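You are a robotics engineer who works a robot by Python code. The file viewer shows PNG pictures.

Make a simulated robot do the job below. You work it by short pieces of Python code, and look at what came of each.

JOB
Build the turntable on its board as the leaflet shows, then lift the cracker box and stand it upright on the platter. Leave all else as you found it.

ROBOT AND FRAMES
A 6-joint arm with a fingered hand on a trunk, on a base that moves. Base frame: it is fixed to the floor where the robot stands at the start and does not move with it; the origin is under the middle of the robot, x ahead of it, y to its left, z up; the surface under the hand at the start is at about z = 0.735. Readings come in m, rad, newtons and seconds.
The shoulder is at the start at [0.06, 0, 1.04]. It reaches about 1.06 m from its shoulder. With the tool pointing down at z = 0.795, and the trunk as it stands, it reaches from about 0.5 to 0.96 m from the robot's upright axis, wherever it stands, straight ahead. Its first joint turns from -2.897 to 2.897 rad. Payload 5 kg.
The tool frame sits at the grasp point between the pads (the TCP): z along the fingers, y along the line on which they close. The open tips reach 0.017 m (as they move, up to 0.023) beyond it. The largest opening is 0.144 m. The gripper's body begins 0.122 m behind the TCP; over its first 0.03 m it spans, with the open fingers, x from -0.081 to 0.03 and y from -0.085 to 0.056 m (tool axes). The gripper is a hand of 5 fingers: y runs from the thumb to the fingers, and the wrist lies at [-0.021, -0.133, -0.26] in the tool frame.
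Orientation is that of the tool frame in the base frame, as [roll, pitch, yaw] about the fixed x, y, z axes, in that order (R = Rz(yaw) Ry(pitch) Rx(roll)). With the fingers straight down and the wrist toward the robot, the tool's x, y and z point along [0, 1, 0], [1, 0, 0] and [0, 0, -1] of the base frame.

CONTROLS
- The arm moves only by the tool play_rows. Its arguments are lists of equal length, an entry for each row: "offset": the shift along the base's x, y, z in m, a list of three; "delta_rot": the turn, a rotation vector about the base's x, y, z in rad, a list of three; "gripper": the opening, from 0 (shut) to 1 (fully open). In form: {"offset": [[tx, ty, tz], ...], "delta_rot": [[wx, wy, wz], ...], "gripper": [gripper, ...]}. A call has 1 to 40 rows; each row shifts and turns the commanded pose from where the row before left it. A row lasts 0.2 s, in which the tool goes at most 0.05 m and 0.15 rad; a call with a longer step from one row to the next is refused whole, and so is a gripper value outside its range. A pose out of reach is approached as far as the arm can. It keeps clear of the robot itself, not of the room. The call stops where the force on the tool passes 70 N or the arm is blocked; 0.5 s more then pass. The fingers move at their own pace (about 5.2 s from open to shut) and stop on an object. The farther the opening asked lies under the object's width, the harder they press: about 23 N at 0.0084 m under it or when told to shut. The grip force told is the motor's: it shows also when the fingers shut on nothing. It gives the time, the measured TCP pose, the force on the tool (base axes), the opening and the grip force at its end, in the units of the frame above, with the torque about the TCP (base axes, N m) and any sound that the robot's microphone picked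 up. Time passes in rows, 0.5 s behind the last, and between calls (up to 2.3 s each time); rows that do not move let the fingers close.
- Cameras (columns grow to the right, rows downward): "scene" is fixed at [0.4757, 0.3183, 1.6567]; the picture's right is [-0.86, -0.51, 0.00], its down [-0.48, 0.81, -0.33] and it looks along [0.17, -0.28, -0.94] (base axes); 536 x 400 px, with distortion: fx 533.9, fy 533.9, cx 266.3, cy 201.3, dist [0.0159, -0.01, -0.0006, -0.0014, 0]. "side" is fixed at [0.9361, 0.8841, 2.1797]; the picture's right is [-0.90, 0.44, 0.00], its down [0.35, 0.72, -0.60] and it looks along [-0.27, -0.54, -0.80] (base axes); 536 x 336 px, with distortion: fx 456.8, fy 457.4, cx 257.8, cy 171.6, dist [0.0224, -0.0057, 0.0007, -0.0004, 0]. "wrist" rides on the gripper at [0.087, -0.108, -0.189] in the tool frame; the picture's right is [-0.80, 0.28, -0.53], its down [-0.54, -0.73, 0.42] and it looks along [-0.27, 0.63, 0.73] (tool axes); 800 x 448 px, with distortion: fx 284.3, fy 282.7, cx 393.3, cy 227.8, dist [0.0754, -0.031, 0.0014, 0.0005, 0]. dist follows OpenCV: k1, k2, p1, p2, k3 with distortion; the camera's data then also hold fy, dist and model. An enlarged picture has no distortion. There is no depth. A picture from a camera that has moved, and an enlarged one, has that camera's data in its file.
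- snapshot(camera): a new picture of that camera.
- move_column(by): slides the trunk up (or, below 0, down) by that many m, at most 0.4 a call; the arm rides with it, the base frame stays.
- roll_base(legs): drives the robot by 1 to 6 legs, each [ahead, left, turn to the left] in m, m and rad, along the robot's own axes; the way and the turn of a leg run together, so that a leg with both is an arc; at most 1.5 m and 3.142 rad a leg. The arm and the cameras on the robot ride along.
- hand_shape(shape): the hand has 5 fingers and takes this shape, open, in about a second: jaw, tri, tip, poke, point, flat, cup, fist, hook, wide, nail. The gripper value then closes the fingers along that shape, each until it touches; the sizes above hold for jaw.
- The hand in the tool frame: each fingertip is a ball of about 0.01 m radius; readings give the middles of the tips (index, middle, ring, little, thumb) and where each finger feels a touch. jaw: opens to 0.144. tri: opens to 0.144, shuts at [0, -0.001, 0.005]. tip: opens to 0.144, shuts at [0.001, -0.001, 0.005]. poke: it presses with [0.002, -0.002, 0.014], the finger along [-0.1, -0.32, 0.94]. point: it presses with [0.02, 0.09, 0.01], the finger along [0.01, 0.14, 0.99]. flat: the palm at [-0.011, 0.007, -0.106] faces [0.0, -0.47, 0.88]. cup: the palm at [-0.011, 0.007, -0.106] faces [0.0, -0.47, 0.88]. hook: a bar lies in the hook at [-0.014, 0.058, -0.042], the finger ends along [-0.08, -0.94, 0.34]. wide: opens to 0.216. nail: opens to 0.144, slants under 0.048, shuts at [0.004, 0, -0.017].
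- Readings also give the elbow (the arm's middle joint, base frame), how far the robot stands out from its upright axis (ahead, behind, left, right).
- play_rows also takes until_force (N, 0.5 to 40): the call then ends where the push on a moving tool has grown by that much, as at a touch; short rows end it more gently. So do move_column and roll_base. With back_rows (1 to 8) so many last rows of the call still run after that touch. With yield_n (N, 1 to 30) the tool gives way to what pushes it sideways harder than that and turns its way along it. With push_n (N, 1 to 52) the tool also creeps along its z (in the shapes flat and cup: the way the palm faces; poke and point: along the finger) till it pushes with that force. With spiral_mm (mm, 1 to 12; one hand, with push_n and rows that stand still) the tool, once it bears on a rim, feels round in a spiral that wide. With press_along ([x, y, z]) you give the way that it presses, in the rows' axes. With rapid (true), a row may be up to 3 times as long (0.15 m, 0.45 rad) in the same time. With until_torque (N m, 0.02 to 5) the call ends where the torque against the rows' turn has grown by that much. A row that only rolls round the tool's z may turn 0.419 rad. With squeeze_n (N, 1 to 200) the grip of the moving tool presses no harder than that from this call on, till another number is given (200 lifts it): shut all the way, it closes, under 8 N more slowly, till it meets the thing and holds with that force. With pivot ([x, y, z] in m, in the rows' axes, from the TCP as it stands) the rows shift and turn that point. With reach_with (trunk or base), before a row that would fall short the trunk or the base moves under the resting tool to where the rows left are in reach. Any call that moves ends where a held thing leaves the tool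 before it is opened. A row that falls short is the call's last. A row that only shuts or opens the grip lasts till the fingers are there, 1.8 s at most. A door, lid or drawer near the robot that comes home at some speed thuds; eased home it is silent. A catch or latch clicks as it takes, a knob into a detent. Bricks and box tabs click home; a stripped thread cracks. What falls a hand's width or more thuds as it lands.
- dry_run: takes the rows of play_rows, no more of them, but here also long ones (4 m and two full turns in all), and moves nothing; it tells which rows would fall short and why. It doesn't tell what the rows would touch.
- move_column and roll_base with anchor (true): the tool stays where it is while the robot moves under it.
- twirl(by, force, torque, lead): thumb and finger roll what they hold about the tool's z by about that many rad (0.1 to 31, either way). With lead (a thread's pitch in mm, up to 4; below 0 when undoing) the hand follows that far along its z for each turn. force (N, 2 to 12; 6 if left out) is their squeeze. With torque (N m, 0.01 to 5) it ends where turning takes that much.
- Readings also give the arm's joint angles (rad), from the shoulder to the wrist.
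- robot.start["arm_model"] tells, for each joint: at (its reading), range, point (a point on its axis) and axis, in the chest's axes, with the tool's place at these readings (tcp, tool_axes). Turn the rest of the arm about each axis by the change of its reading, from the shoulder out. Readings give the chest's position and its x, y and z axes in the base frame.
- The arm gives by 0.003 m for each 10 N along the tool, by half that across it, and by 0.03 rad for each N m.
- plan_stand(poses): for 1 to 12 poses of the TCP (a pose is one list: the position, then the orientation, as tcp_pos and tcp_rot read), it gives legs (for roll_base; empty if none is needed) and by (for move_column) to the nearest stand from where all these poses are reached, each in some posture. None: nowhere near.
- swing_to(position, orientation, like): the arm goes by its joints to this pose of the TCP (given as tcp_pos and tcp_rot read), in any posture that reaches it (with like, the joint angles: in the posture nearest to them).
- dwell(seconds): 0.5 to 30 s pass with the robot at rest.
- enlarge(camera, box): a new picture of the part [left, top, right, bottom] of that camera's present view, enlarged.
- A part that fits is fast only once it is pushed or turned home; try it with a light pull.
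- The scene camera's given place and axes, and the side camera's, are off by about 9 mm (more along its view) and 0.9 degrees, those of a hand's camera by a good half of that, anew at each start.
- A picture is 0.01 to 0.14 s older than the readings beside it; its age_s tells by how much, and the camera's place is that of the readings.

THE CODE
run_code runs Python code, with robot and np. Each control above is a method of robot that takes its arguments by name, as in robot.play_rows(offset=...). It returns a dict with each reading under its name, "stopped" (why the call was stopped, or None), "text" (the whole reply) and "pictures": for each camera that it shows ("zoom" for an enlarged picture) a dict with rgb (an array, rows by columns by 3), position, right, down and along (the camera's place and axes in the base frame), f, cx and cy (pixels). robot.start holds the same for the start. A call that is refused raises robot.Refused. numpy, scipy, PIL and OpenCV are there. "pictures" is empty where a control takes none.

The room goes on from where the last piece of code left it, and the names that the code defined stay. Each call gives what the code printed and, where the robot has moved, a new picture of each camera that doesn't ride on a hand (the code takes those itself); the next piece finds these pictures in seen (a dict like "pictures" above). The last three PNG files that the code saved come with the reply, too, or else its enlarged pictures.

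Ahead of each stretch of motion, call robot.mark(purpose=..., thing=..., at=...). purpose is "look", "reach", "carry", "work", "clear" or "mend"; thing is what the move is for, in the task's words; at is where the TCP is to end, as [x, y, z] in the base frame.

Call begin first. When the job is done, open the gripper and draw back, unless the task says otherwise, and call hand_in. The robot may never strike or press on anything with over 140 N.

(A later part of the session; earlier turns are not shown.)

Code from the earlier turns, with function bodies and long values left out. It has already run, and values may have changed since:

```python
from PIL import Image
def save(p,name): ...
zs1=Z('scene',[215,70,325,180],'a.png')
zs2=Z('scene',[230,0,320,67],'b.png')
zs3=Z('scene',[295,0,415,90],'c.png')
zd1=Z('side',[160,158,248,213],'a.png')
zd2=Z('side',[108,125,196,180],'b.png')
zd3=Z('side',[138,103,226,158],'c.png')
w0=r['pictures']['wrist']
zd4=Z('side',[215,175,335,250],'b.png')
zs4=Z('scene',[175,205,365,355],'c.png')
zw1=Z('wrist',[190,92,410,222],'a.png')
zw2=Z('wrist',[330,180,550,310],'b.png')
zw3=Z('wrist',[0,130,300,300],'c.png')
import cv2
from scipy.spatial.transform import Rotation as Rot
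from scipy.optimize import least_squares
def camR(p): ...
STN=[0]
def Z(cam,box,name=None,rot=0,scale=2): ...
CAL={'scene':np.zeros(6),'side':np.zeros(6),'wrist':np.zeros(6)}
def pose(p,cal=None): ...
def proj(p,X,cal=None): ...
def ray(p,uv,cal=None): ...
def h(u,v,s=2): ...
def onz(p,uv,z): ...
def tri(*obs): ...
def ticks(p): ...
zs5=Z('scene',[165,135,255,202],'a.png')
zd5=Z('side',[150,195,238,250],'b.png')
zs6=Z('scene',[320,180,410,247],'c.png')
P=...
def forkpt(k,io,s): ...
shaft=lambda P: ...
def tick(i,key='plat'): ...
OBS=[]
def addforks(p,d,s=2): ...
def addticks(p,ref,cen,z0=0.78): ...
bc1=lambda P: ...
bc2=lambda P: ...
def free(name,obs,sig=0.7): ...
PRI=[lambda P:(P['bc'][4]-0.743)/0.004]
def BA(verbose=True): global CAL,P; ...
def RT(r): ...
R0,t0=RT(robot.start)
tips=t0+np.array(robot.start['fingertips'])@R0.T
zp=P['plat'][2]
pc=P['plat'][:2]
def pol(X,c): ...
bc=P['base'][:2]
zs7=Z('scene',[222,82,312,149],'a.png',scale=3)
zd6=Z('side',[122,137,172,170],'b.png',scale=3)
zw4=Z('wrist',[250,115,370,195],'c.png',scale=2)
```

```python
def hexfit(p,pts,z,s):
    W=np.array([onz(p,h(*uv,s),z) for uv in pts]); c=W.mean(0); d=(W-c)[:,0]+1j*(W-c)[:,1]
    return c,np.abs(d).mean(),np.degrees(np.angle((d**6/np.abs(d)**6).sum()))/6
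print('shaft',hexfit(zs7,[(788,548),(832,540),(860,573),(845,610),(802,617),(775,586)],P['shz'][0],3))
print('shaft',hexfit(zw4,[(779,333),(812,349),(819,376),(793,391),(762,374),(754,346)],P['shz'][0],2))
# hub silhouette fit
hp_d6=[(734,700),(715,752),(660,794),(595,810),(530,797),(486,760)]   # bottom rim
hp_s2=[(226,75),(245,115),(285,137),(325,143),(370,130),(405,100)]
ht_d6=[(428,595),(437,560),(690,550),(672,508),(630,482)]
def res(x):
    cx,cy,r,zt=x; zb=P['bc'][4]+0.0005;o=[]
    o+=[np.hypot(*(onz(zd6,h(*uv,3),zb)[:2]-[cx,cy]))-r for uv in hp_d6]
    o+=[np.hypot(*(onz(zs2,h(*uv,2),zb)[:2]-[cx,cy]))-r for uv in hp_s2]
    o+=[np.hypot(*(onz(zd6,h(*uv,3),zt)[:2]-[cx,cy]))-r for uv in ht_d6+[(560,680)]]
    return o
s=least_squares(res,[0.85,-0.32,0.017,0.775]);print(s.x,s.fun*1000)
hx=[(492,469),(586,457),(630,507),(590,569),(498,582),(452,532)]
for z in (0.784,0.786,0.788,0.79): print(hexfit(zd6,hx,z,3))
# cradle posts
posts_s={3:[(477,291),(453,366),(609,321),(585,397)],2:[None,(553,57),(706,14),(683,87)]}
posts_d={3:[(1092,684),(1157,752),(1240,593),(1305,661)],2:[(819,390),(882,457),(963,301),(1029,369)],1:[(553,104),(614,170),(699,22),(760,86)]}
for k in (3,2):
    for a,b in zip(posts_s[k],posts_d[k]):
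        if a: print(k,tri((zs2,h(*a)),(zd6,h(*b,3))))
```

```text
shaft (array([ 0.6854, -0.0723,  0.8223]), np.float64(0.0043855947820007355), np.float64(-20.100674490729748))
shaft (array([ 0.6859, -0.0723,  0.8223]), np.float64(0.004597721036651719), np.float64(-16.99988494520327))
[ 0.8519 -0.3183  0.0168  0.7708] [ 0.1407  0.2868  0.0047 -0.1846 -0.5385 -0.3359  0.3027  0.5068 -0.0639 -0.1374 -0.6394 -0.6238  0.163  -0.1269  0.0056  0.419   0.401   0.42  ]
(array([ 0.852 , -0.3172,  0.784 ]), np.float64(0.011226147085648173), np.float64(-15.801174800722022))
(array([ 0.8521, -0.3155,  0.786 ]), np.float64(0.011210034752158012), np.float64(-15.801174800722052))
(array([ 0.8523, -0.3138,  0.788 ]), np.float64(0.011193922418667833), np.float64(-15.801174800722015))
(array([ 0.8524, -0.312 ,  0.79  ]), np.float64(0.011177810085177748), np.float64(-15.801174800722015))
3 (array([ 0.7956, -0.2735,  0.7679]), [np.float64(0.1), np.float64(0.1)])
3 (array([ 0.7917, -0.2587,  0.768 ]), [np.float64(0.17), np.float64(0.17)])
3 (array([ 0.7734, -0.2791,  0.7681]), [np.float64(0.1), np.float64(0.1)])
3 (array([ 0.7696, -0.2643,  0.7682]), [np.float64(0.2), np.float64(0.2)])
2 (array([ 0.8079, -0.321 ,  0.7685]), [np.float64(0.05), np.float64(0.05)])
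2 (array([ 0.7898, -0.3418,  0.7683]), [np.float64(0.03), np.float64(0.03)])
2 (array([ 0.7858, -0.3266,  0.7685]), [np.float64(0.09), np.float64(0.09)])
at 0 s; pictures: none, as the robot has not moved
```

```python
def Ryaw(deg):
    a=np.radians(deg); y=np.array([np.cos(a),np.sin(a),0]); z=np.array([0,0,-1.]); return np.array([np.cross(y,z),y,z]).T
AM=robot.start['arm_model']
def FK(q):
    T=np.eye(4); pts=[]
    for i in range(7):
        p=np.array(AM['point'][i]); pts.append(T[:3,:3]@p+T[:3,3]); a=np.array(AM['axis'][i])
        if np.linalg.norm(a)<.5: continue
        R=Rot.from_rotvec(a/np.linalg.norm(a)*(q[i]-AM['at'][i])).as_matrix(); M=np.eye(4); M[:3,:3]=R; M[:3,3]=p-R@p; T=T@M
    return T[:3,:3]@np.array(AM['tcp'])+T[:3,3], T[:3,:3]@np.array(AM['tool_axes']).T, np.array(pts)
def IK(p,R,q0,ch=np.array([0,0,1.04])):
    def f(q):
        a,b,_=FK(q); return np.r_[a+ch-p,0.3*Rot.from_matrix(b@R.T).as_rotvec(),1e-4*(q-q0)]
    s=least_squares(f,q0); return s.x,np.linalg.norm(s.fun[:6])
def sim(wps,q=None,ch=np.array([0,0,1.04])):
    q=np.array(AM['at']) if q is None else np.array(q)
    for (p0,y0),(p1,y1) in zip(wps[:-1],wps[1:]):
        mx=0;m6=9
        for t in np.linspace(0,1,16)[1:]:
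            qn,e=IK(np.array(p0)*(1-t)+np.array(p1)*t,Ryaw(y0*(1-t)+y1*t),q,ch); mx=max(mx,np.abs(qn-q).max()); q=qn; m6=min(m6,abs(q[5]))
        print(p1,y1,np.round(q,2),round(e,4),'step',round(mx,2),'min j6',round(m6,2))
S=([0.477,-0.2075,0.9526],0)
pre=[S,([.852,-.318,.757],-15.5),([.686,-.072,.83],-15.5)]
sim(pre+[([.815,-.394,.755],104.5),([.628,-.087,.823],104.5),([.799,-.331,.755],104.5),([.728,-.115,.823],44.5),([.783,-.269,.755],104.5),([.70,-.014,.823],-15.5)])
print()
sim(pre+[([.783,-.269,.755],-75.5),([.628,-.087,.823],-75.5),([.799,-.331,.755],-75.5),([.728,-.115,.823],-135.5),([.815,-.394,.755],-75.5),([.70,-.014,.823],-15.5)])
s0=robot.start['pictures']['scene'];s0['cam']='scene';d0=robot.start['pictures']['side'];d0['cam']='side'
print(tri((s0,(523,311)),(d0,(335,137))),tri((s0,(365,308)),(d0,(298,201))))
def overlay(p,polys,name,scale=2,col=(0,255,0),crop=None):
    im=np.array(Image.fromarray(p['rgb']).resize((p['rgb'].shape[1]*scale,p['rgb'].shape[0]*scale),Image.LANCZOS))
    for X in polys:
        X=np.atleast_2d(X); uv=(proj(p,X)+.5)*scale-.5
        if len(X)==1: cv2.drawMarker(im,tuple(int(round(a)) for a in uv[0]),col,cv2.MARKER_CROSS,10,1)
        else: cv2.polylines(im,[np.round(uv*16).astype(np.int32)],True,col,1,cv2.LINE_AA,4)
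    if crop: im=im[crop[1]:crop[3],crop[0]:crop[2]]
    Image.fromarray(im).save(name)
def circ(c,r,n=48,a0=0): a=np.radians(a0)+np.arange(n)*2*np.pi/n; return np.array(c)+r*np.c_[np.cos(a),np.sin(a),0*a]
def ortho(p,c,half,n=600):
    g=np.linspace(-half,half,n); X,Y=np.meshgrid(g,-g); W=np.stack([c[0]+X,c[1]+Y,0*X+c[2]],-1); uv=proj(p,W).astype(np.float32)
    return cv2.remap(p['rgb'],uv[...,0],uv[...,1],cv2.INTER_CUBIC)
ims=[ortho(z,shaft(P),0.008,400) for z in (zs7,zw4,zd1)]
for im in ims:
    H=circ([0,0,0],0.0046,6,-15.5); cv2.polylines(im,[np.round((np.c_[H[:,0],-H[:,1]]/0.008*199.5+199.5)).astype(np.int32)],True,(0,255,0),1)
Image.fromarray(np.hstack(ims)).save('a.png')
```

```text
[0.852, -0.318, 0.757] -15.5 [ 0.43  1.13 -0.    0.88  0.05  0.58 -0.46] 0.0 step 0.18 min j6 0.41
[0.686, -0.072, 0.83] -15.5 [ 0.12  0.41 -0.    1.94 -0.6   0.21  0.61] 0.0 step 0.12 min j6 0.2
[0.815, -0.394, 0.755] 104.5 [ 0.58  1.47 -0.    0.21 -0.2   1.98 -3.04] 0.1401 step 0.94 min j6 0.19
[0.628, -0.087, 0.823] 104.5 [ 0.32  1.92 -0.   -0.69 -0.87  3.14 -3.34] 0.0708 step 0.41 min j6 2.03
[0.799, -0.331, 0.755] 104.5 [ 0.53  1.47 -0.    0.21 -0.22  2.06 -3.03] 0.1067 step 0.4 min j6 2.06
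[0.728, -0.115, 0.823] 44.5 [ 0.36  2.05 -0.   -1.01 -0.18  2.19 -1.7 ] 0.0 step 0.34 min j6 1.98
[0.783, -0.269, 0.755] 104.5 [ 0.47  1.48 -0.    0.21 -0.24  2.12 -3.01] 0.0753 step 0.25 min j6 2.03
[0.7, -0.014, 0.823] -15.5 [-0.    2.31 -0.   -1.5  -0.88  2.1  -0.52] 0.0 step 0.34 min j6 1.99

[0.852, -0.318, 0.757] -15.5 [ 0.43  1.13 -0.    0.88  0.05  0.58 -0.46] 0.0 step 0.18 min j6 0.41
[0.686, -0.072, 0.83] -15.5 [ 0.12  0.41 -0.    1.94 -0.6   0.21  0.61] 0.0 step 0.12 min j6 0.2
[0.783, -0.269, 0.755] -75.5 [ 0.21  0.99 -0.    1.14 -1.06  1.    1.33] 0.0 step 0.19 min j6 0.24
[0.628, -0.087, 0.823] -75.5 [-0.07  0.46 -0.    1.87 -1.15  1.04  1.71] 0.0 step 0.07 min j6 0.97
[0.799, -0.331, 0.755] -75.5 [ 0.29  1.1  -0.    0.94 -1.01  1.02  1.17] 0.0 step 0.11 min j6 0.95
[0.728, -0.115, 0.823] -135.5 [ 0.01  1.17 -0.    0.64 -1.26  2.25  1.55] 0.0 step 0.09 min j6 1.09
[0.815, -0.394, 0.755] -75.5 [ 0.37  1.27 -0.    0.61 -0.95  1.11  0.95] 0.0 step 0.09 min j6 1.11
[0.7, -0.014, 0.823] -15.5 [-0.    0.44 -0.    1.91 -0.85  0.27  0.92] 0.0 step 0.23 min j6 0.27
(array([0.2351, 0.0835, 0.9864]), [np.float64(0.38), np.float64(0.38)]) (array([0.3827, 0.1241, 0.7393]), [np.float64(0.43), np.float64(0.43)])
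at 0 s; pictures: a.png
```

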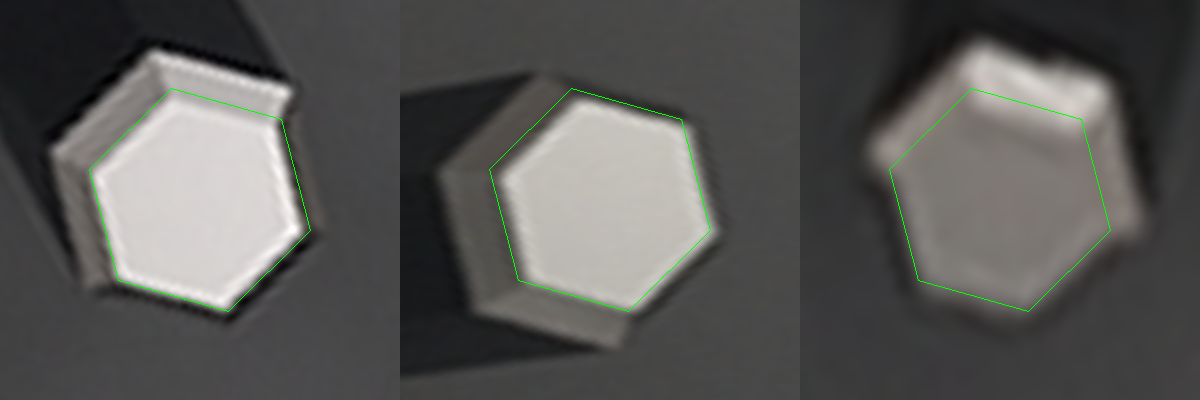

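```python
from scipy.spatial.transform import Slerp
from scipy.interpolate import PchipInterpolator
last=robot.start
CMD={'p':np.array(robot.start['tcp_pos']),'R':RT(robot.start)[0],'g':1.0}
def show(r):
    print(r['text'])
def brief(r):
    R,t=RT(r); print('t',r['time_s'],'pos',t,'cmd',CMD['p'],'yaw',round(np.degrees(np.arctan2(R[1,1],R[0,1])),2),'z',R[:,2],'F',r['ft_force'],'M',r['moment'],'w',r['grip_width'],'ff',r['finger_force'],'stopped',r['stopped'])
    for l in r['text'].split('\n'):
        if not l.startswith(('time_s','tcp_','ft_force','moment','grip_w','finger_f','shape','elbow','trunk','robot x','stands','chest')): print('  ',l)
def plan(wps,R1=None,g=None,vmax=0.035,wmax=0.11,n=None,rs=(0,1),gs=(0,1),blend=0.03):
    pts=[CMD['p']]+[np.array(w,float) for w in wps]; dense=[pts[0]]
    for i in range(1,len(pts)-1):
        a,b,c=pts[i-1:i+2]; la,lc=np.linalg.norm(a-b),np.linalg.norm(c-b)
        A=b+(a-b)/la*min(blend,la/2); C=b+(c-b)/lc*min(blend,lc/2)
        dense+=[(1-t)**2*A+2*t*(1-t)*b+t*t*C for t in np.linspace(0,1,12)]
    dense=np.array(dense+[pts[-1]]); s=np.r_[0,np.cumsum(np.linalg.norm(np.diff(dense,axis=0),axis=1)+1e-9)]
    R1=CMD['R'] if R1 is None else R1; rv=Rot.from_matrix(R1@CMD['R'].T).as_rotvec(); g=CMD['g'] if g is None else g
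    N=n or 1
    while True:
        u=(1-np.cos(np.pi*np.arange(N+1)/N))/2
        X=np.c_[[np.interp(u*s[-1],s,dense[:,k]) for k in range(3)]].T
        ur=np.clip((u-rs[0])/(rs[1]-rs[0]),0,1); ug=np.clip((np.arange(N+1)/N-gs[0])/(gs[1]-gs[0]),0,1)
        off=np.diff(X,axis=0); dr=np.diff(ur)[:,None]*rv
        if np.linalg.norm(off,axis=1).max()<=vmax and np.linalg.norm(dr,axis=1).max()<=wmax: break
        N+=1
    return dict(offset=off.tolist(),delta_rot=dr.tolist(),gripper=[float(np.clip(x,0,1)) for x in (CMD['g']+(g-CMD['g'])*ug[1:])]),X[-1],R1,g
def go(wps,R1=None,g=None,hold=0,opts={},**kw):
    global last
    rows,p,R,g=plan(wps,R1,g,**kw)
    for i in range(hold): rows['offset'].append([0,0,0]);rows['delta_rot'].append([0,0,0]);rows['gripper'].append(g)
    r=robot.play_rows(**rows,**opts); last=r; STN[0]+=1
    CMD.update(p=p,R=R,g=g)
    if r['stopped'] or 'push_n' in opts or 'yield_n' in opts: CMD['p']=np.array(r['tcp_pos'])
    brief(r); return r
HUB=np.array([0.852,-0.318])
robot.mark(purpose='reach',thing='red hub of the turntable',at=[0.852,-0.318,0.766])
r=robot.hand_shape(shape='tri'); show(r)
r=go([[0.80,-0.303,0.90],[0.852,-0.318,0.825]],Ryaw(-15.5),0.40,blend=0.08)
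print(r.keys(),r['pictures'].keys())
def W(name=None):
    p=robot.snapshot(camera='wrist')['pictures']['wrist']; p['cam']='wrist'; p['st']=STN[0]
    if name: Image.fromarray(p['rgb']).resize((1600,896),Image.LANCZOS).save(name)
    return p
def ZA(cam,X,w,name=None,scale=2):
    ref={'scene':s0,'side':d0}.get(cam) or W(); H,Wd=ref['rgb'].shape[:2]; hh=w*H/Wd
    u,v=proj(ref,X); l=np.clip(u-w/2,0,Wd-w); t=np.clip(v-hh/2,0,H-hh)
    return Z(cam,[l,t,l+w,t+hh],name,scale=scale)
r1=r; w1=W('a.png'); zw5=ZA('wrist',[0.83,-0.32,0.785],240,'b.png'); zd7=ZA('side',[0.83,-0.32,0.85],130,'c.png')
```

```text
time_s: 0.9
tcp_pos: [0.4772, -0.2075, 0.9527]
tcp_rot: [-3.141, 0.0, 1.568]
ft_force: [0.3, 0.0, -0.2]
moment: [-0.01, -0.01, -0.01]
grip_width: 0.1433
finger_force: 0.0
shape: tri
fingertips: [[0.012, 0.0811, 0.0048], [-0.0126, 0.0824, 0.0057], [-0.0357, -0.0102, -0.0748], [-0.0525, -0.0124, -0.0799], [0.0003, -0.0828, 0.0022]]
joint angles: [0.679, -0.126, 0.0, 2.25, 0.534, 0.71, -1.375]
elbow: [0.0552, 0.0044, 1.3932]
trunk travel left (down, up): [-0.449, 0.141]
robot x, y, heading: [-0.0014, -0.0026, 0.0]
stands out: [0.585, 0.319, 0.319, 0.319]
chest position: [-0.0005, 0.0009, 1.0399]
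chest axes: [[1.0, 0.0, -0.0003], [0.0, 1.0, 0.0001], [0.0003, -0.0001, 1.0]]
t 6.2 pos [ 0.8527 -0.3174  0.8267] cmd [ 0.852 -0.318  0.825] yaw -15.34 z [ 0.0036  0.0032 -1.    ] F [-0.4, 0.1, 0.6] M [-0.02, 0.01, 0.01] w 0.0576 ff 0.1 stopped None
   fingertips: [[0.0118, 0.0387, 0.0049], [-0.0119, 0.0385, 0.0063], [-0.035, -0.0095, -0.0776], [-0.0527, -0.012, -0.088], [0.0004, -0.0403, 0.0043]]
   joint angles: [0.433, 1.026, 0.0, 0.888, 0.007, 0.686, -0.461]
   joints allow a turn about the tool's z of: [1.047, -0.524]
dict_keys(['stopped', 'text', 'time_s', 'tcp_pos', 'tcp_rot', 'ft_force', 'moment', 'grip_width', 'finger_force', 'shape', 'fingertips', 'joint angles', 'elbow', "joints allow a turn about the tool's z of", 'trunk travel left (down, up)', 'robot x, y, heading', 'stands out', 'chest position', 'chest axes', 'pictures']) dict_keys([])
at 6 s; pictures: scene, side, a.png, b.png, c.png
```

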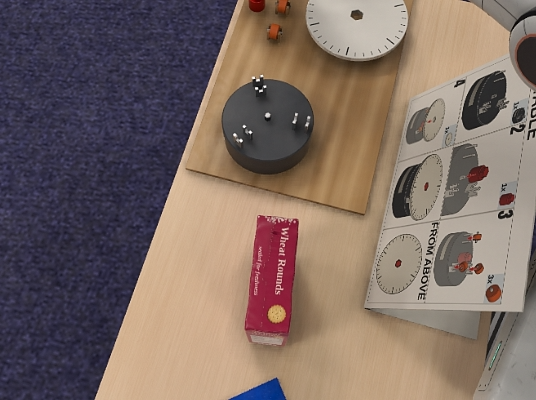

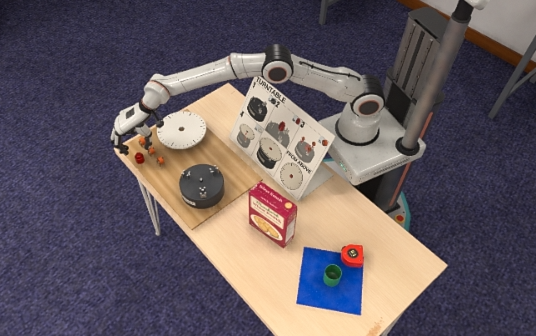

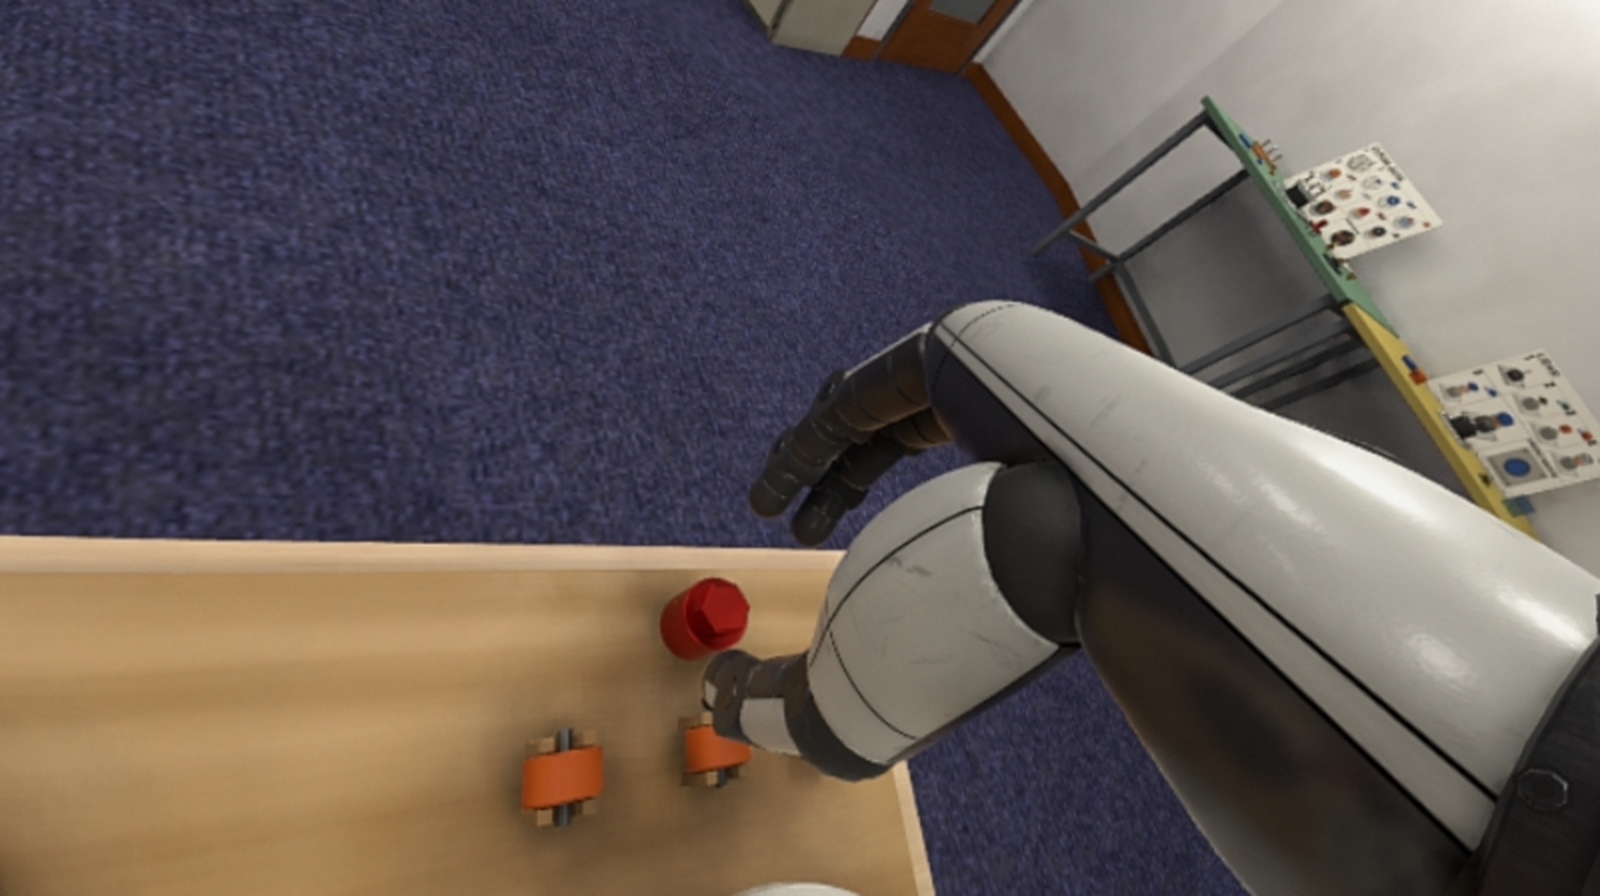

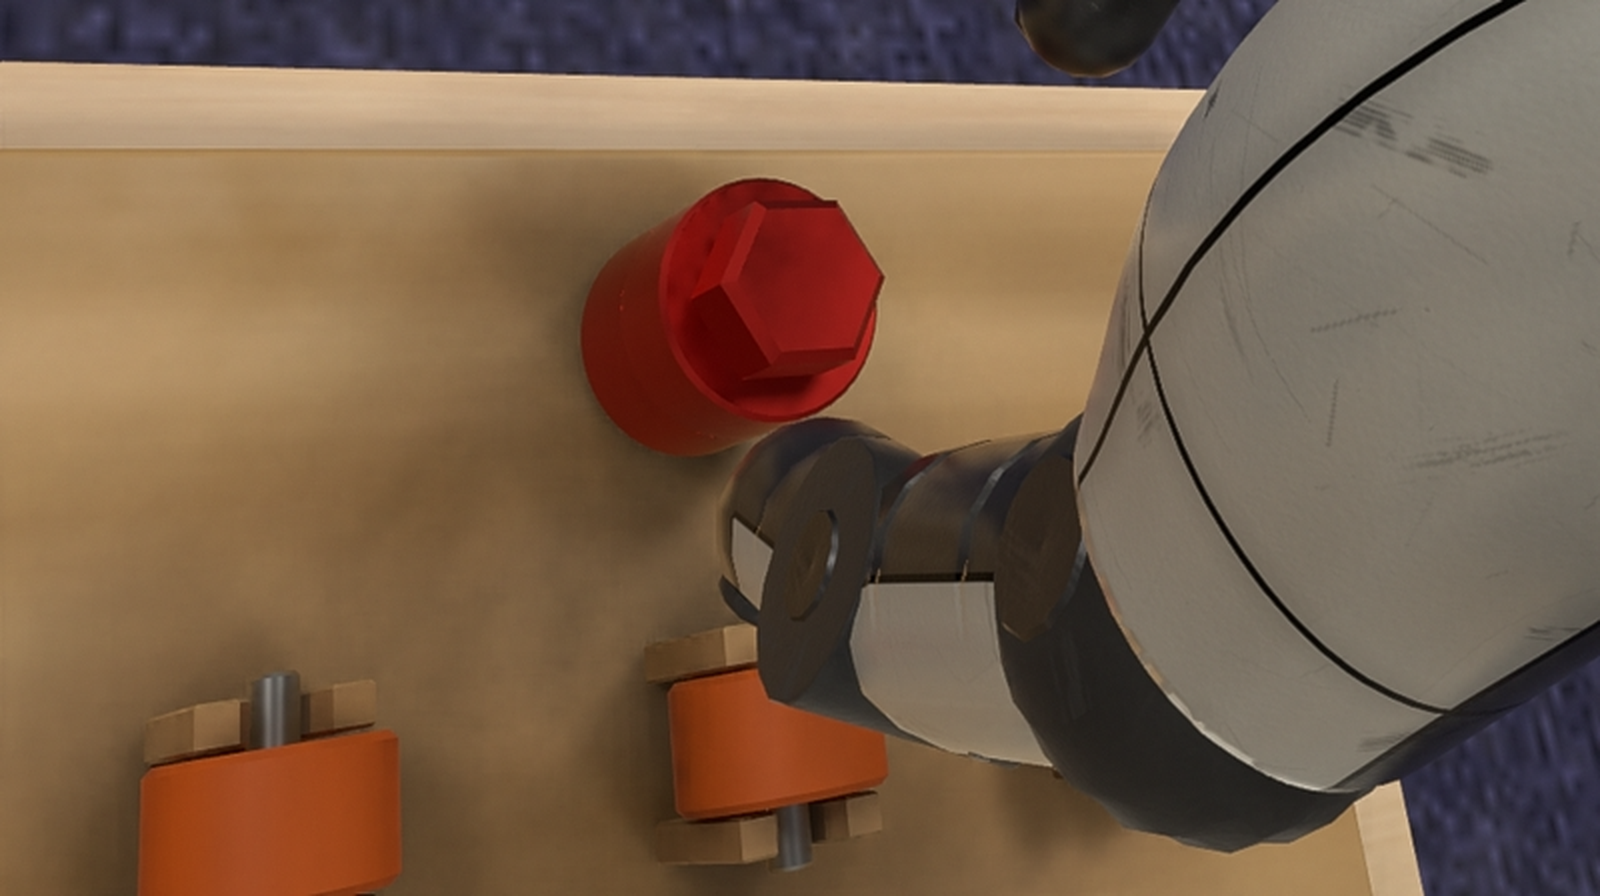

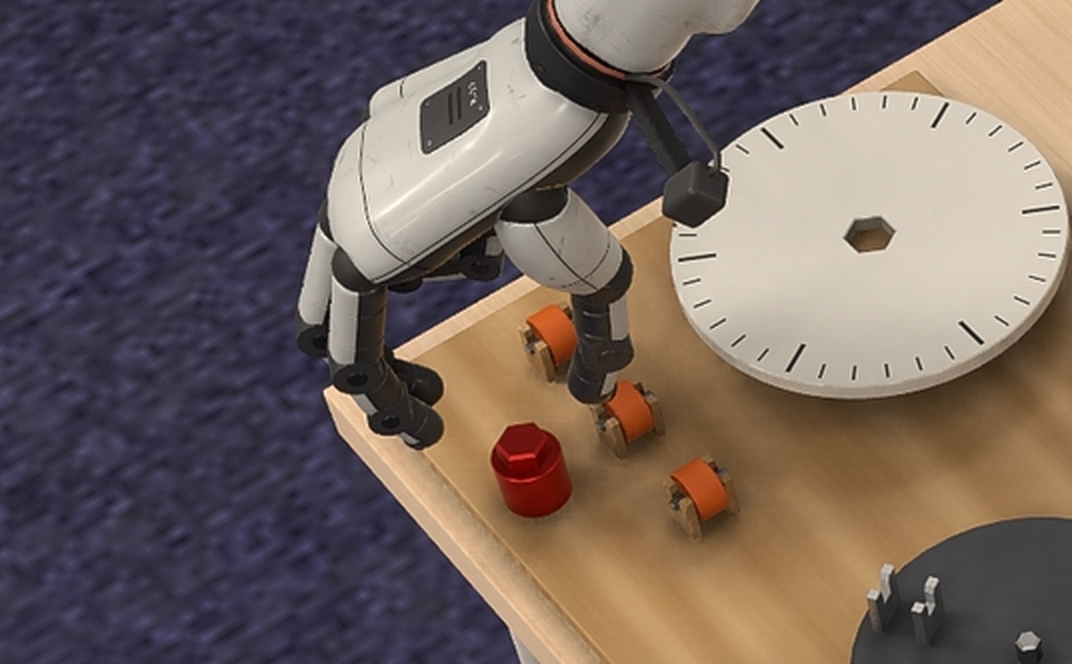

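```python
print(r1['elbow'],r1['chest position'])
zw6=ZA('wrist',[0.79,-0.295,0.765],170,'a.png'); zw7=Z('wrist',[330,210,500,305],'b.png'); zd8=ZA('side',[0.85,-0.32,0.83],70,'c.png',3)
R1,t1=RT(r1); tips1=t1+np.array(r1['fingertips'])@R1.T
print(proj(zw7,tips1)*2+.5, proj(zd8,tips1)*3+1,proj(zw5,tips1)*2+.5)
```

```text
[0.355, -0.1334, 1.1879] [0.0021, 0.0, 1.04]
[[ 529.4452  370.2953]
 [ 716.3767  505.4802]
 [1537.147   855.0466]
 [1857.5864  983.9596]
 [ 343.1625 1238.7064]] [[ 574.3185  630.6268]
 [ 574.11    529.2975]
 [ 752.3228   54.9769]
 [ 750.8117  -67.9247]
 [1045.3115  509.4959]] [[ 954.6245  -89.4844]
 [1088.6967    7.4737]
 [1677.3744  258.1918]
 [1907.2019  350.6516]
 [ 821.0178  533.3626]]
at 6 s; pictures: a.png, b.png, c.png
```

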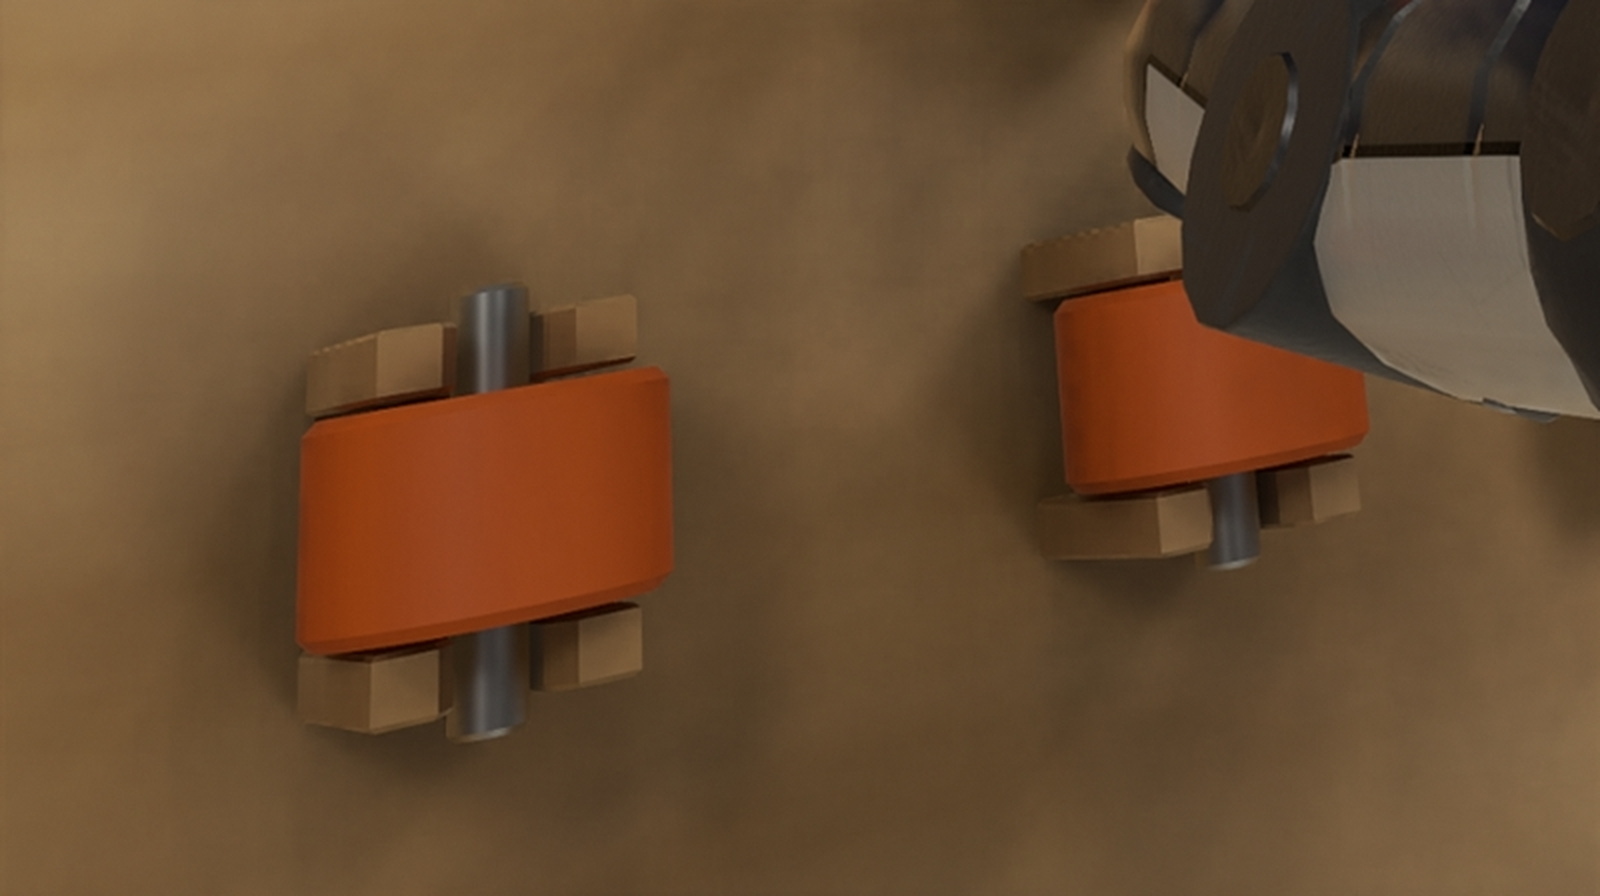

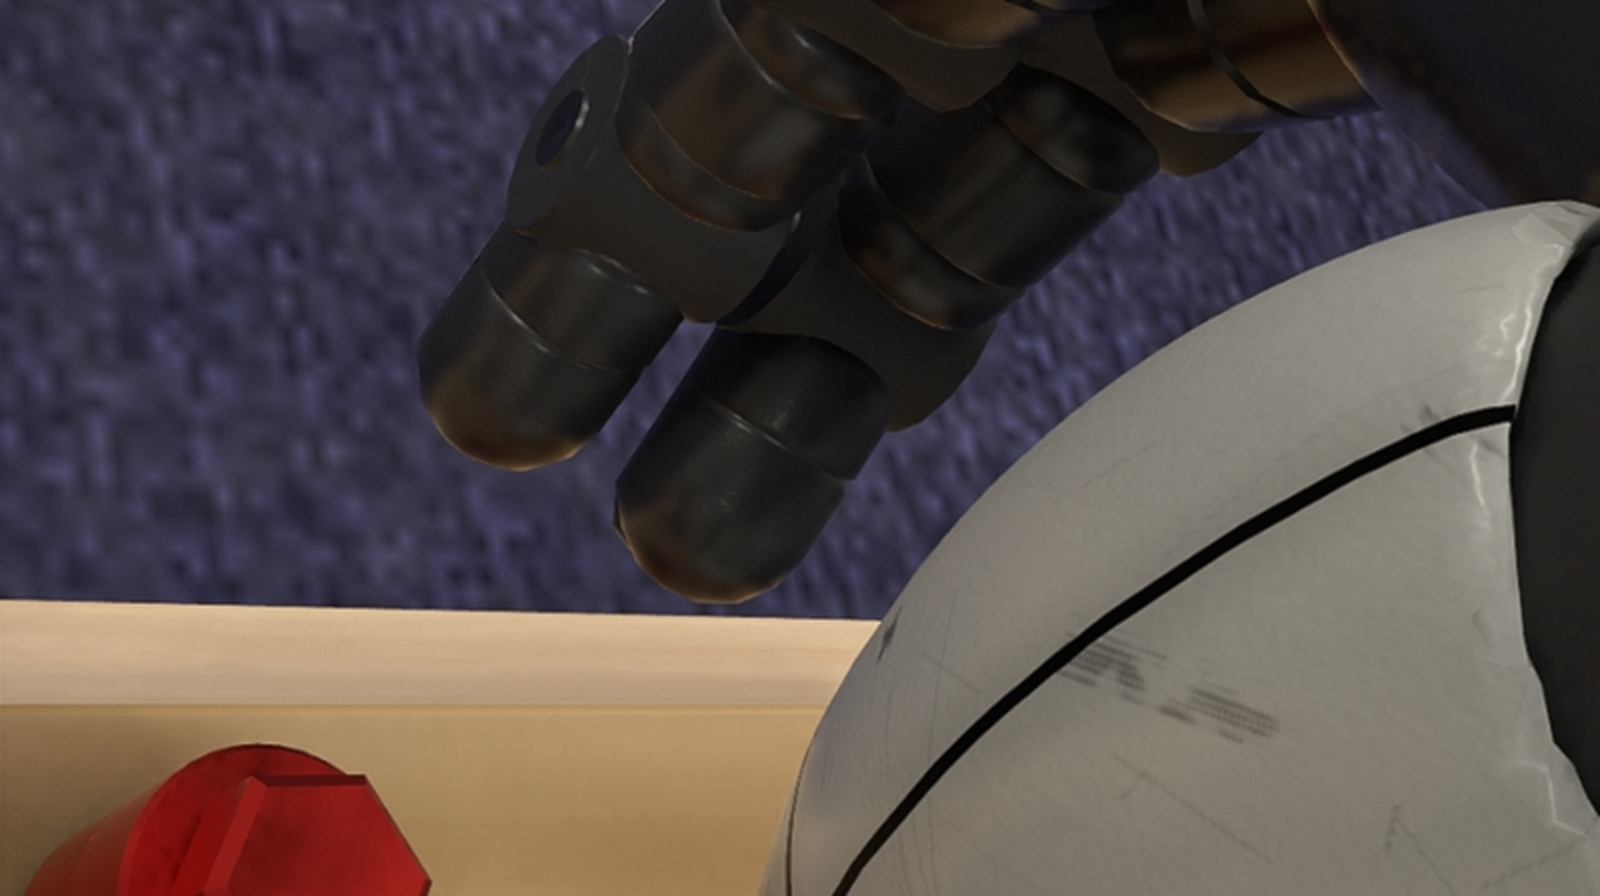

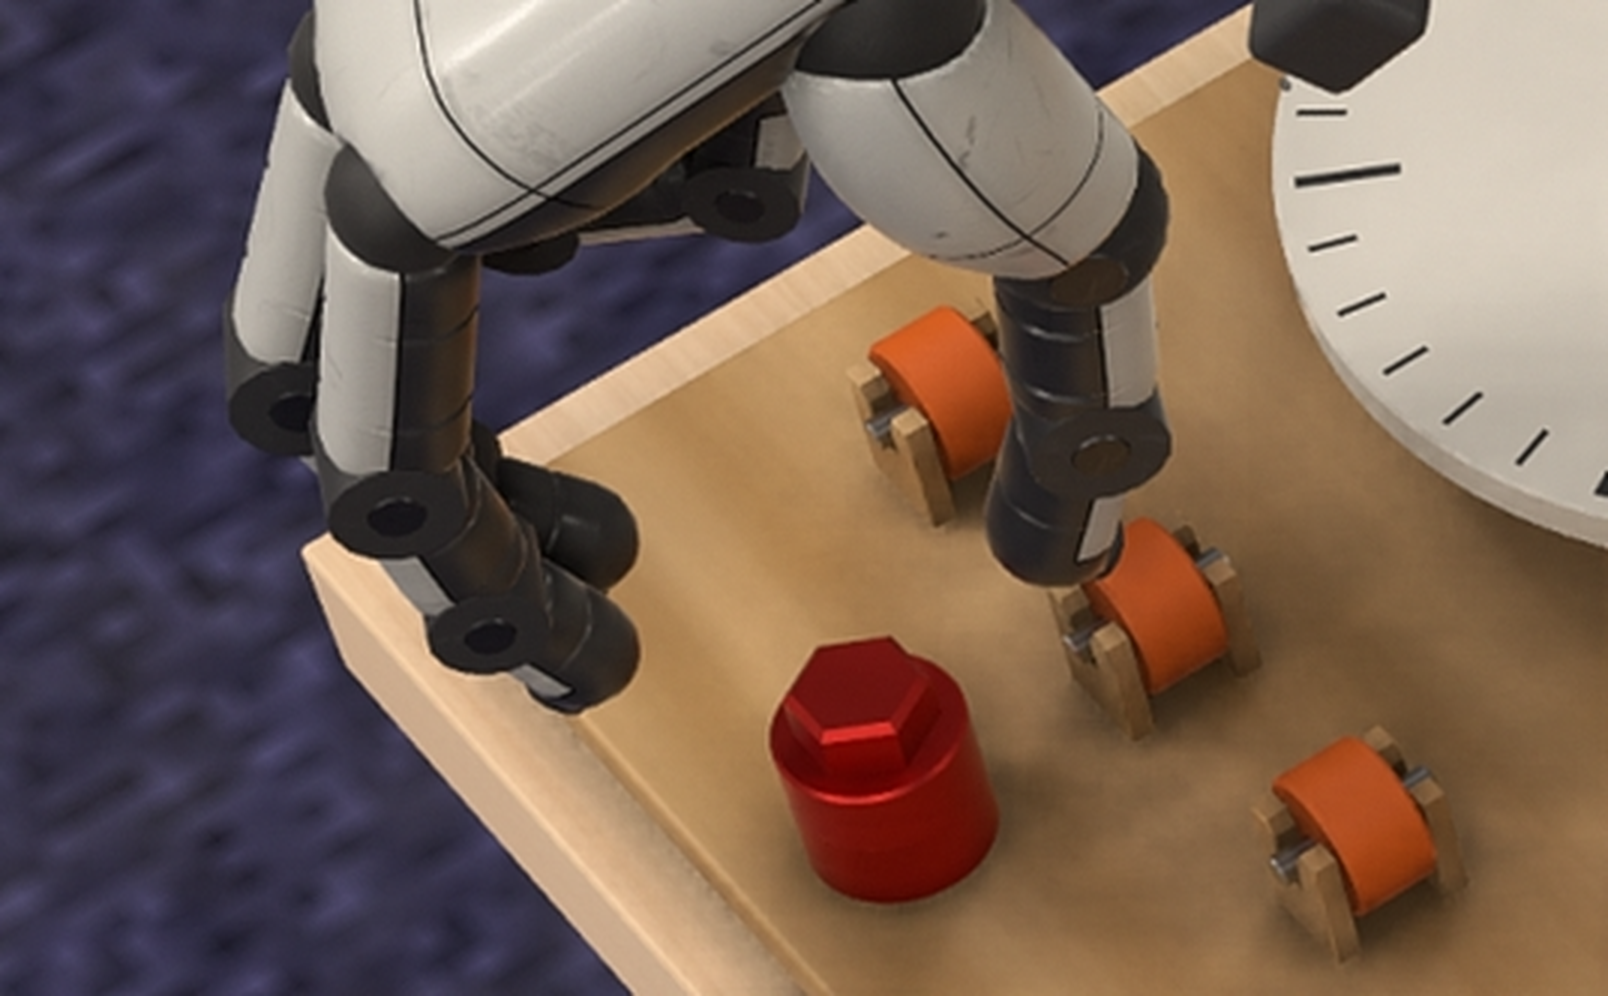

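```python
CAL['w0']=np.zeros(6);CAL['w1']=np.zeros(6)
def fixed(p,X,uv,mm=0.8):
    t,R=pose(p); d=((X-t)@R)[2]; OBS.append((p,(lambda P,X=X:X),uv,mm*1e-3*p['f']/d,'tip'))
fixed(zw7,tips1[0],h(521,368));fixed(zw7,tips1[1],h(716,502))
fixed(zd8,tips1[0],h(579,651,3));fixed(zd8,tips1[1],h(579,537,3));fixed(zd8,tips1[4],h(1055,519,3))
fixed(zw2,tips[1],h(667,352),1.2);fixed(zw2,tips[2],h(812,417),1.2)
P['hub']=np.array([.852,-.318,.783,np.radians(-15.5),.0112])
def hubpt(i,key='hub'): return lambda P:np.array([P[key][0]+P['hub'][4]*np.cos(P[key][3]+i*np.pi/3),P[key][1]+P['hub'][4]*np.sin(P[key][3]+i*np.pi/3),P[key][2]])
def addnear(p,fs,uvs,sig,name,recenter=True):
    pr=np.array([proj(p,f(P)) for f in fs]); uvs=np.array(uvs); d=(uvs.mean(0)-pr.mean(0)) if recenter else 0
    print(name,'shift',d)
    for uv in uvs: OBS.append((p,fs[np.argmin(np.linalg.norm(pr+d-uv,axis=1))],uv,sig,name))
addnear(zd6,[hubpt(i) for i in range(6)],[h(*a,3) for a in hx],0.8,'hub')
addnear(zw5,[hubpt(i) for i in range(6)],[h(*a) for a in [(764,209),(840,208),(883,278),(855,346),(779,350),(737,281)]],0.8,'hub')
P['cr']=np.array([.7826,-.2689,.768,np.radians(14.6),.0645,.0115,.0077])
def post(k,a,b):
    def f(P):
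        x,y,z,th,sp,ha,ht=P['cr']; e1=np.array([np.cos(th),np.sin(th),0]); e2=np.array([-np.sin(th),np.cos(th),0])
        return np.array([x,y,z])+e1*a*ha+e2*(b*ht-(3-k)*sp)
    return f
AB=[(1,-1),(1,1),(-1,-1),(-1,1)]
posts_w={3:[(606,330),(409,360),(610,645),(404,690)],2:[None,None,(1335,488),(1184,521)]}
for p,d,s in ((zs2,posts_s,2),(zd6,posts_d,3),(zw6,posts_w,2)):
    for k,v in d.items():
        for ab,uv in zip(AB,v):
            if uv: OBS.append((p,post(k,*ab),h(*uv,s),1.0,'post'))
BA()
```

```text
hub shift [ 0.049  -0.2261]
hub shift [ 8.719  -5.6561]
rms 0.5280943859435829
base [ 0.6858 -0.0724  0.8361 -0.7956  0.0489  0.0711  0.0076] +- [0.0007 0.0009 0.0009 0.0018 0.0001 0.0001 0.    ]
shz [0.824] +- [0.001]
plat [ 0.6536 -0.3705  0.7842  1.822   0.0917  0.0868] +- [0.0006 0.0007 0.001  0.0018 0.0002 0.0002]
bc [ 0.4566 -0.0237  0.7847  0.0609  0.7434] +- [0.001  0.0011 0.001  0.0011 0.0012]
d1 [0.5853 0.1295 0.9438] +- [0.0011 0.0013 0.0017]
d2 [0.4972 0.2337 0.944 ] +- [0.0013 0.0014 0.0017]
d3 [0.5381 0.111  0.9441] +- [0.0011 0.0013 0.0018]
hub [ 0.8524 -0.3196  0.7847 -0.2797  0.0112] +- [0.0004 0.0007 0.001  0.008  0.0001]
cr [ 0.7827 -0.27    0.7697  0.2525  0.0651  0.0113  0.0077] +- [0.0005 0.0007 0.001  0.0023 0.0002 0.0001 0.0001]
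scene [ 0.0091  0.0093 -0.0015  0.0041  0.0041  0.0095] +- [0.0017 0.0014 0.0024 0.0012 0.0015 0.0018]
side [-0.0012  0.0036 -0.0086 -0.0085  0.0082  0.0041] +- [0.0026 0.0018 0.0036 0.0009 0.0013 0.0015]
wrist [ 0.0035 -0.0023 -0.0027 -0.0022  0.0045 -0.0011] +- [0.0007 0.0008 0.0014 0.0019 0.0019 0.0017]
w0 [ 0.0003 -0.0001  0.0001  0.0003  0.0008 -0.0007] +- [0.0004 0.0004 0.0004 0.0011 0.0012 0.0011]
w1 [-0.0002  0.0001 -0.0001 -0.0004 -0.0006  0.0006] +- [0.0004 0.0004 0.0004 0.0011 0.0012 0.0012]
at 6 s; pictures: none, as the robot has not moved
```

```python
CMD['p']=CMD['p']+np.array([0.0004,0.0004,0.001])
robot.mark(purpose='reach',thing='red hub of the turntable',at=[0.8515,-0.3192,0.768])
r=go([[0.8515,-0.3192,0.768]],Ryaw(-22),0.31,vmax=0.016,gs=(0,0.6))
def grip(g,n=1,**o):
    global last
    r=robot.play_rows(offset=[[0,0,0]]*n,delta_rot=[[0,0,0]]*n,gripper=[g]*n,**o); CMD['g']=g; last=r; STN[0]+=1; brief(r); return r
if not r['stopped'] and np.linalg.norm(r['ft_force'])<3:
    r=grip(0.0,2,squeeze_n=18)
r2=r
zw8=ZA('wrist',[0.852,-0.3196,0.77],170,'a.png'); zd9=ZA('side',[0.85,-0.32,0.78],70,'b.png',2)
```

```text
t 7.8 pos [ 0.8505 -0.3204  0.7688] cmd [ 0.8515 -0.3192  0.768 ] yaw -21.93 z [ 0.0026  0.0022 -1.    ] F [0.1, -0.3, -0.4] M [0.04, 0.02, -0.05] w 0.0434 ff 0.1 stopped None
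   fingertips: [[0.012, 0.0324, 0.0059], [-0.0117, 0.0325, 0.0062], [-0.036, -0.0106, -0.0783], [-0.0527, -0.012, -0.088], [0.0001, -0.0339, 0.0038]]
   joint angles: [0.415, 1.086, 0.0, 0.93, -0.094, 0.553, -0.209]
   joints allow a turn about the tool's z of: [0.873, -0.524]
t 9.7 pos [ 0.8506 -0.3203  0.7689] cmd [ 0.8515 -0.3192  0.768 ] yaw -21.82 z [ 0.0019  0.0003 -1.    ] F [-0.7, -0.9, -0.2] M [0.0, 0.0, 0.02] w 0.0237 ff 15.0 stopped None
   mean force: [0.63, 0.05, 0.27]
   fingertips: [[0.0131, 0.0208, 0.0056], [-0.0132, 0.0204, 0.0052], [-0.0348, -0.0091, -0.0892], [-0.052, -0.0086, -0.0971], [-0.0003, -0.0257, 0.0041]]
   touch: [[0.0082, 0.0145, 0.0058], [-0.0084, 0.0128, 0.0051], -, -, [0.0006, -0.017, 0.0049]]
   joint angles: [0.415, 1.086, 0.0, 0.93, -0.094, 0.553, -0.209]
   joints allow a turn about the tool's z of: [0.873, -0.524]
at 10 s; pictures: scene, side, a.png, b.png
```

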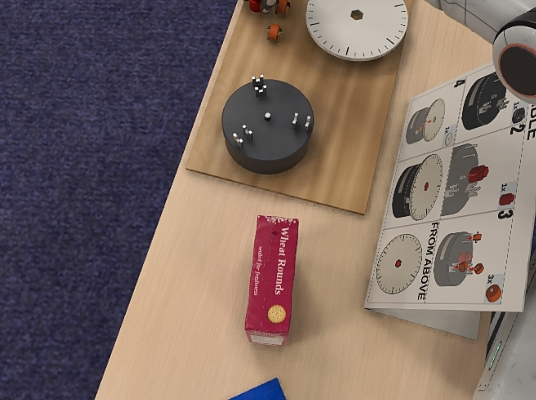

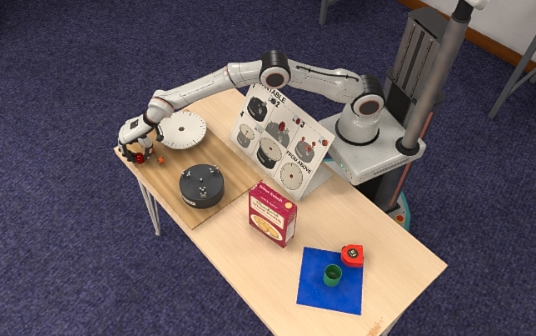

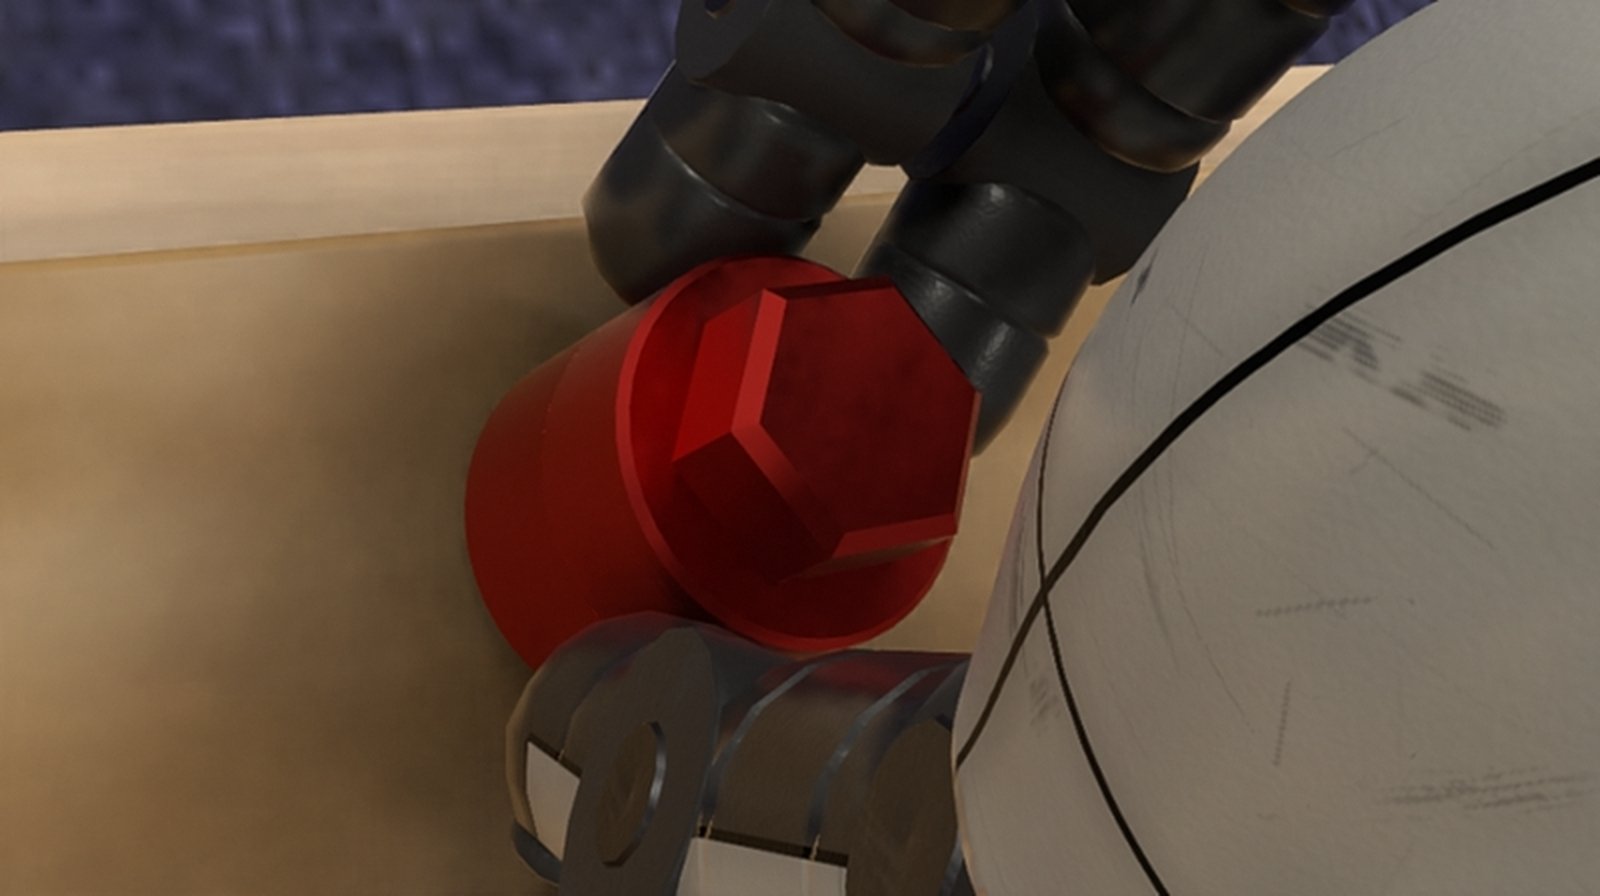

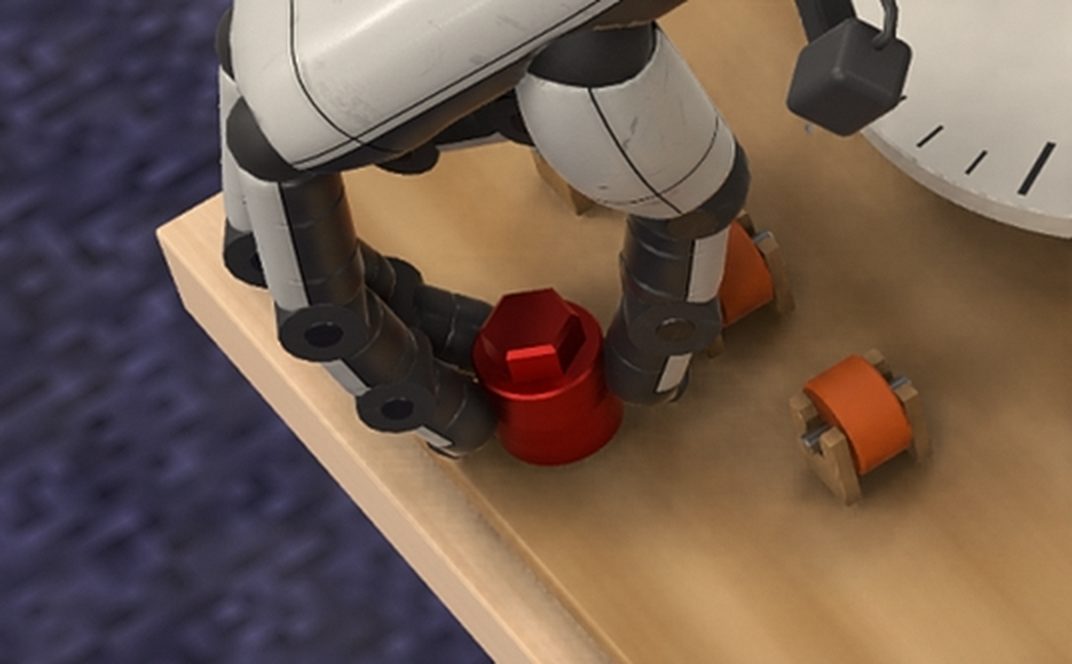

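```python
robot.mark(purpose='carry',thing='red hub of the turntable',at=[0.6855,-0.0723,0.837])
r=go([[0.8515,-0.3192,0.89],[0.6857,-0.0722,0.90],[0.6857,-0.0722,0.856]],blend=0.06,vmax=0.035)
r3=r
zw9=ZA('wrist',[0.686,-0.072,0.84],260,'a.png'); zd10=ZA('side',[0.686,-0.072,0.84],70,'b.png',3); zs8=ZA('scene',[0.686,-0.072,0.84],100,'c.png',3)
```

```text
t 11.8 pos [ 0.8259 -0.2845  0.8893] cmd [ 0.8259 -0.2845  0.8893] yaw -21.82 z [ 0.0039 -0.0026 -1.    ] F [0.3, 0.1, 0.6] M [0.03, 0.01, -0.02] w 0.0037 ff 0.0 stopped stopped in row 8: the held thing left the tool; the commanded pose is now the measured one
   fingertips: [[0.0111, 0.0112, 0.0058], [-0.0131, 0.0113, 0.0056], [-0.0345, -0.0098, -0.079], [-0.0526, -0.0119, -0.0882], [0.0001, -0.015, 0.0033]]
   joint angles: [0.38, 0.808, 0.0, 1.121, -0.168, 0.651, -0.168]
   joints allow a turn about the tool's z of: [1.047, -0.873]
   heard: thud
   stopped in row 8: the held thing left the tool; the commanded pose is now the measured one
at 13 s; pictures: scene, side, a.png, b.png, c.png
```

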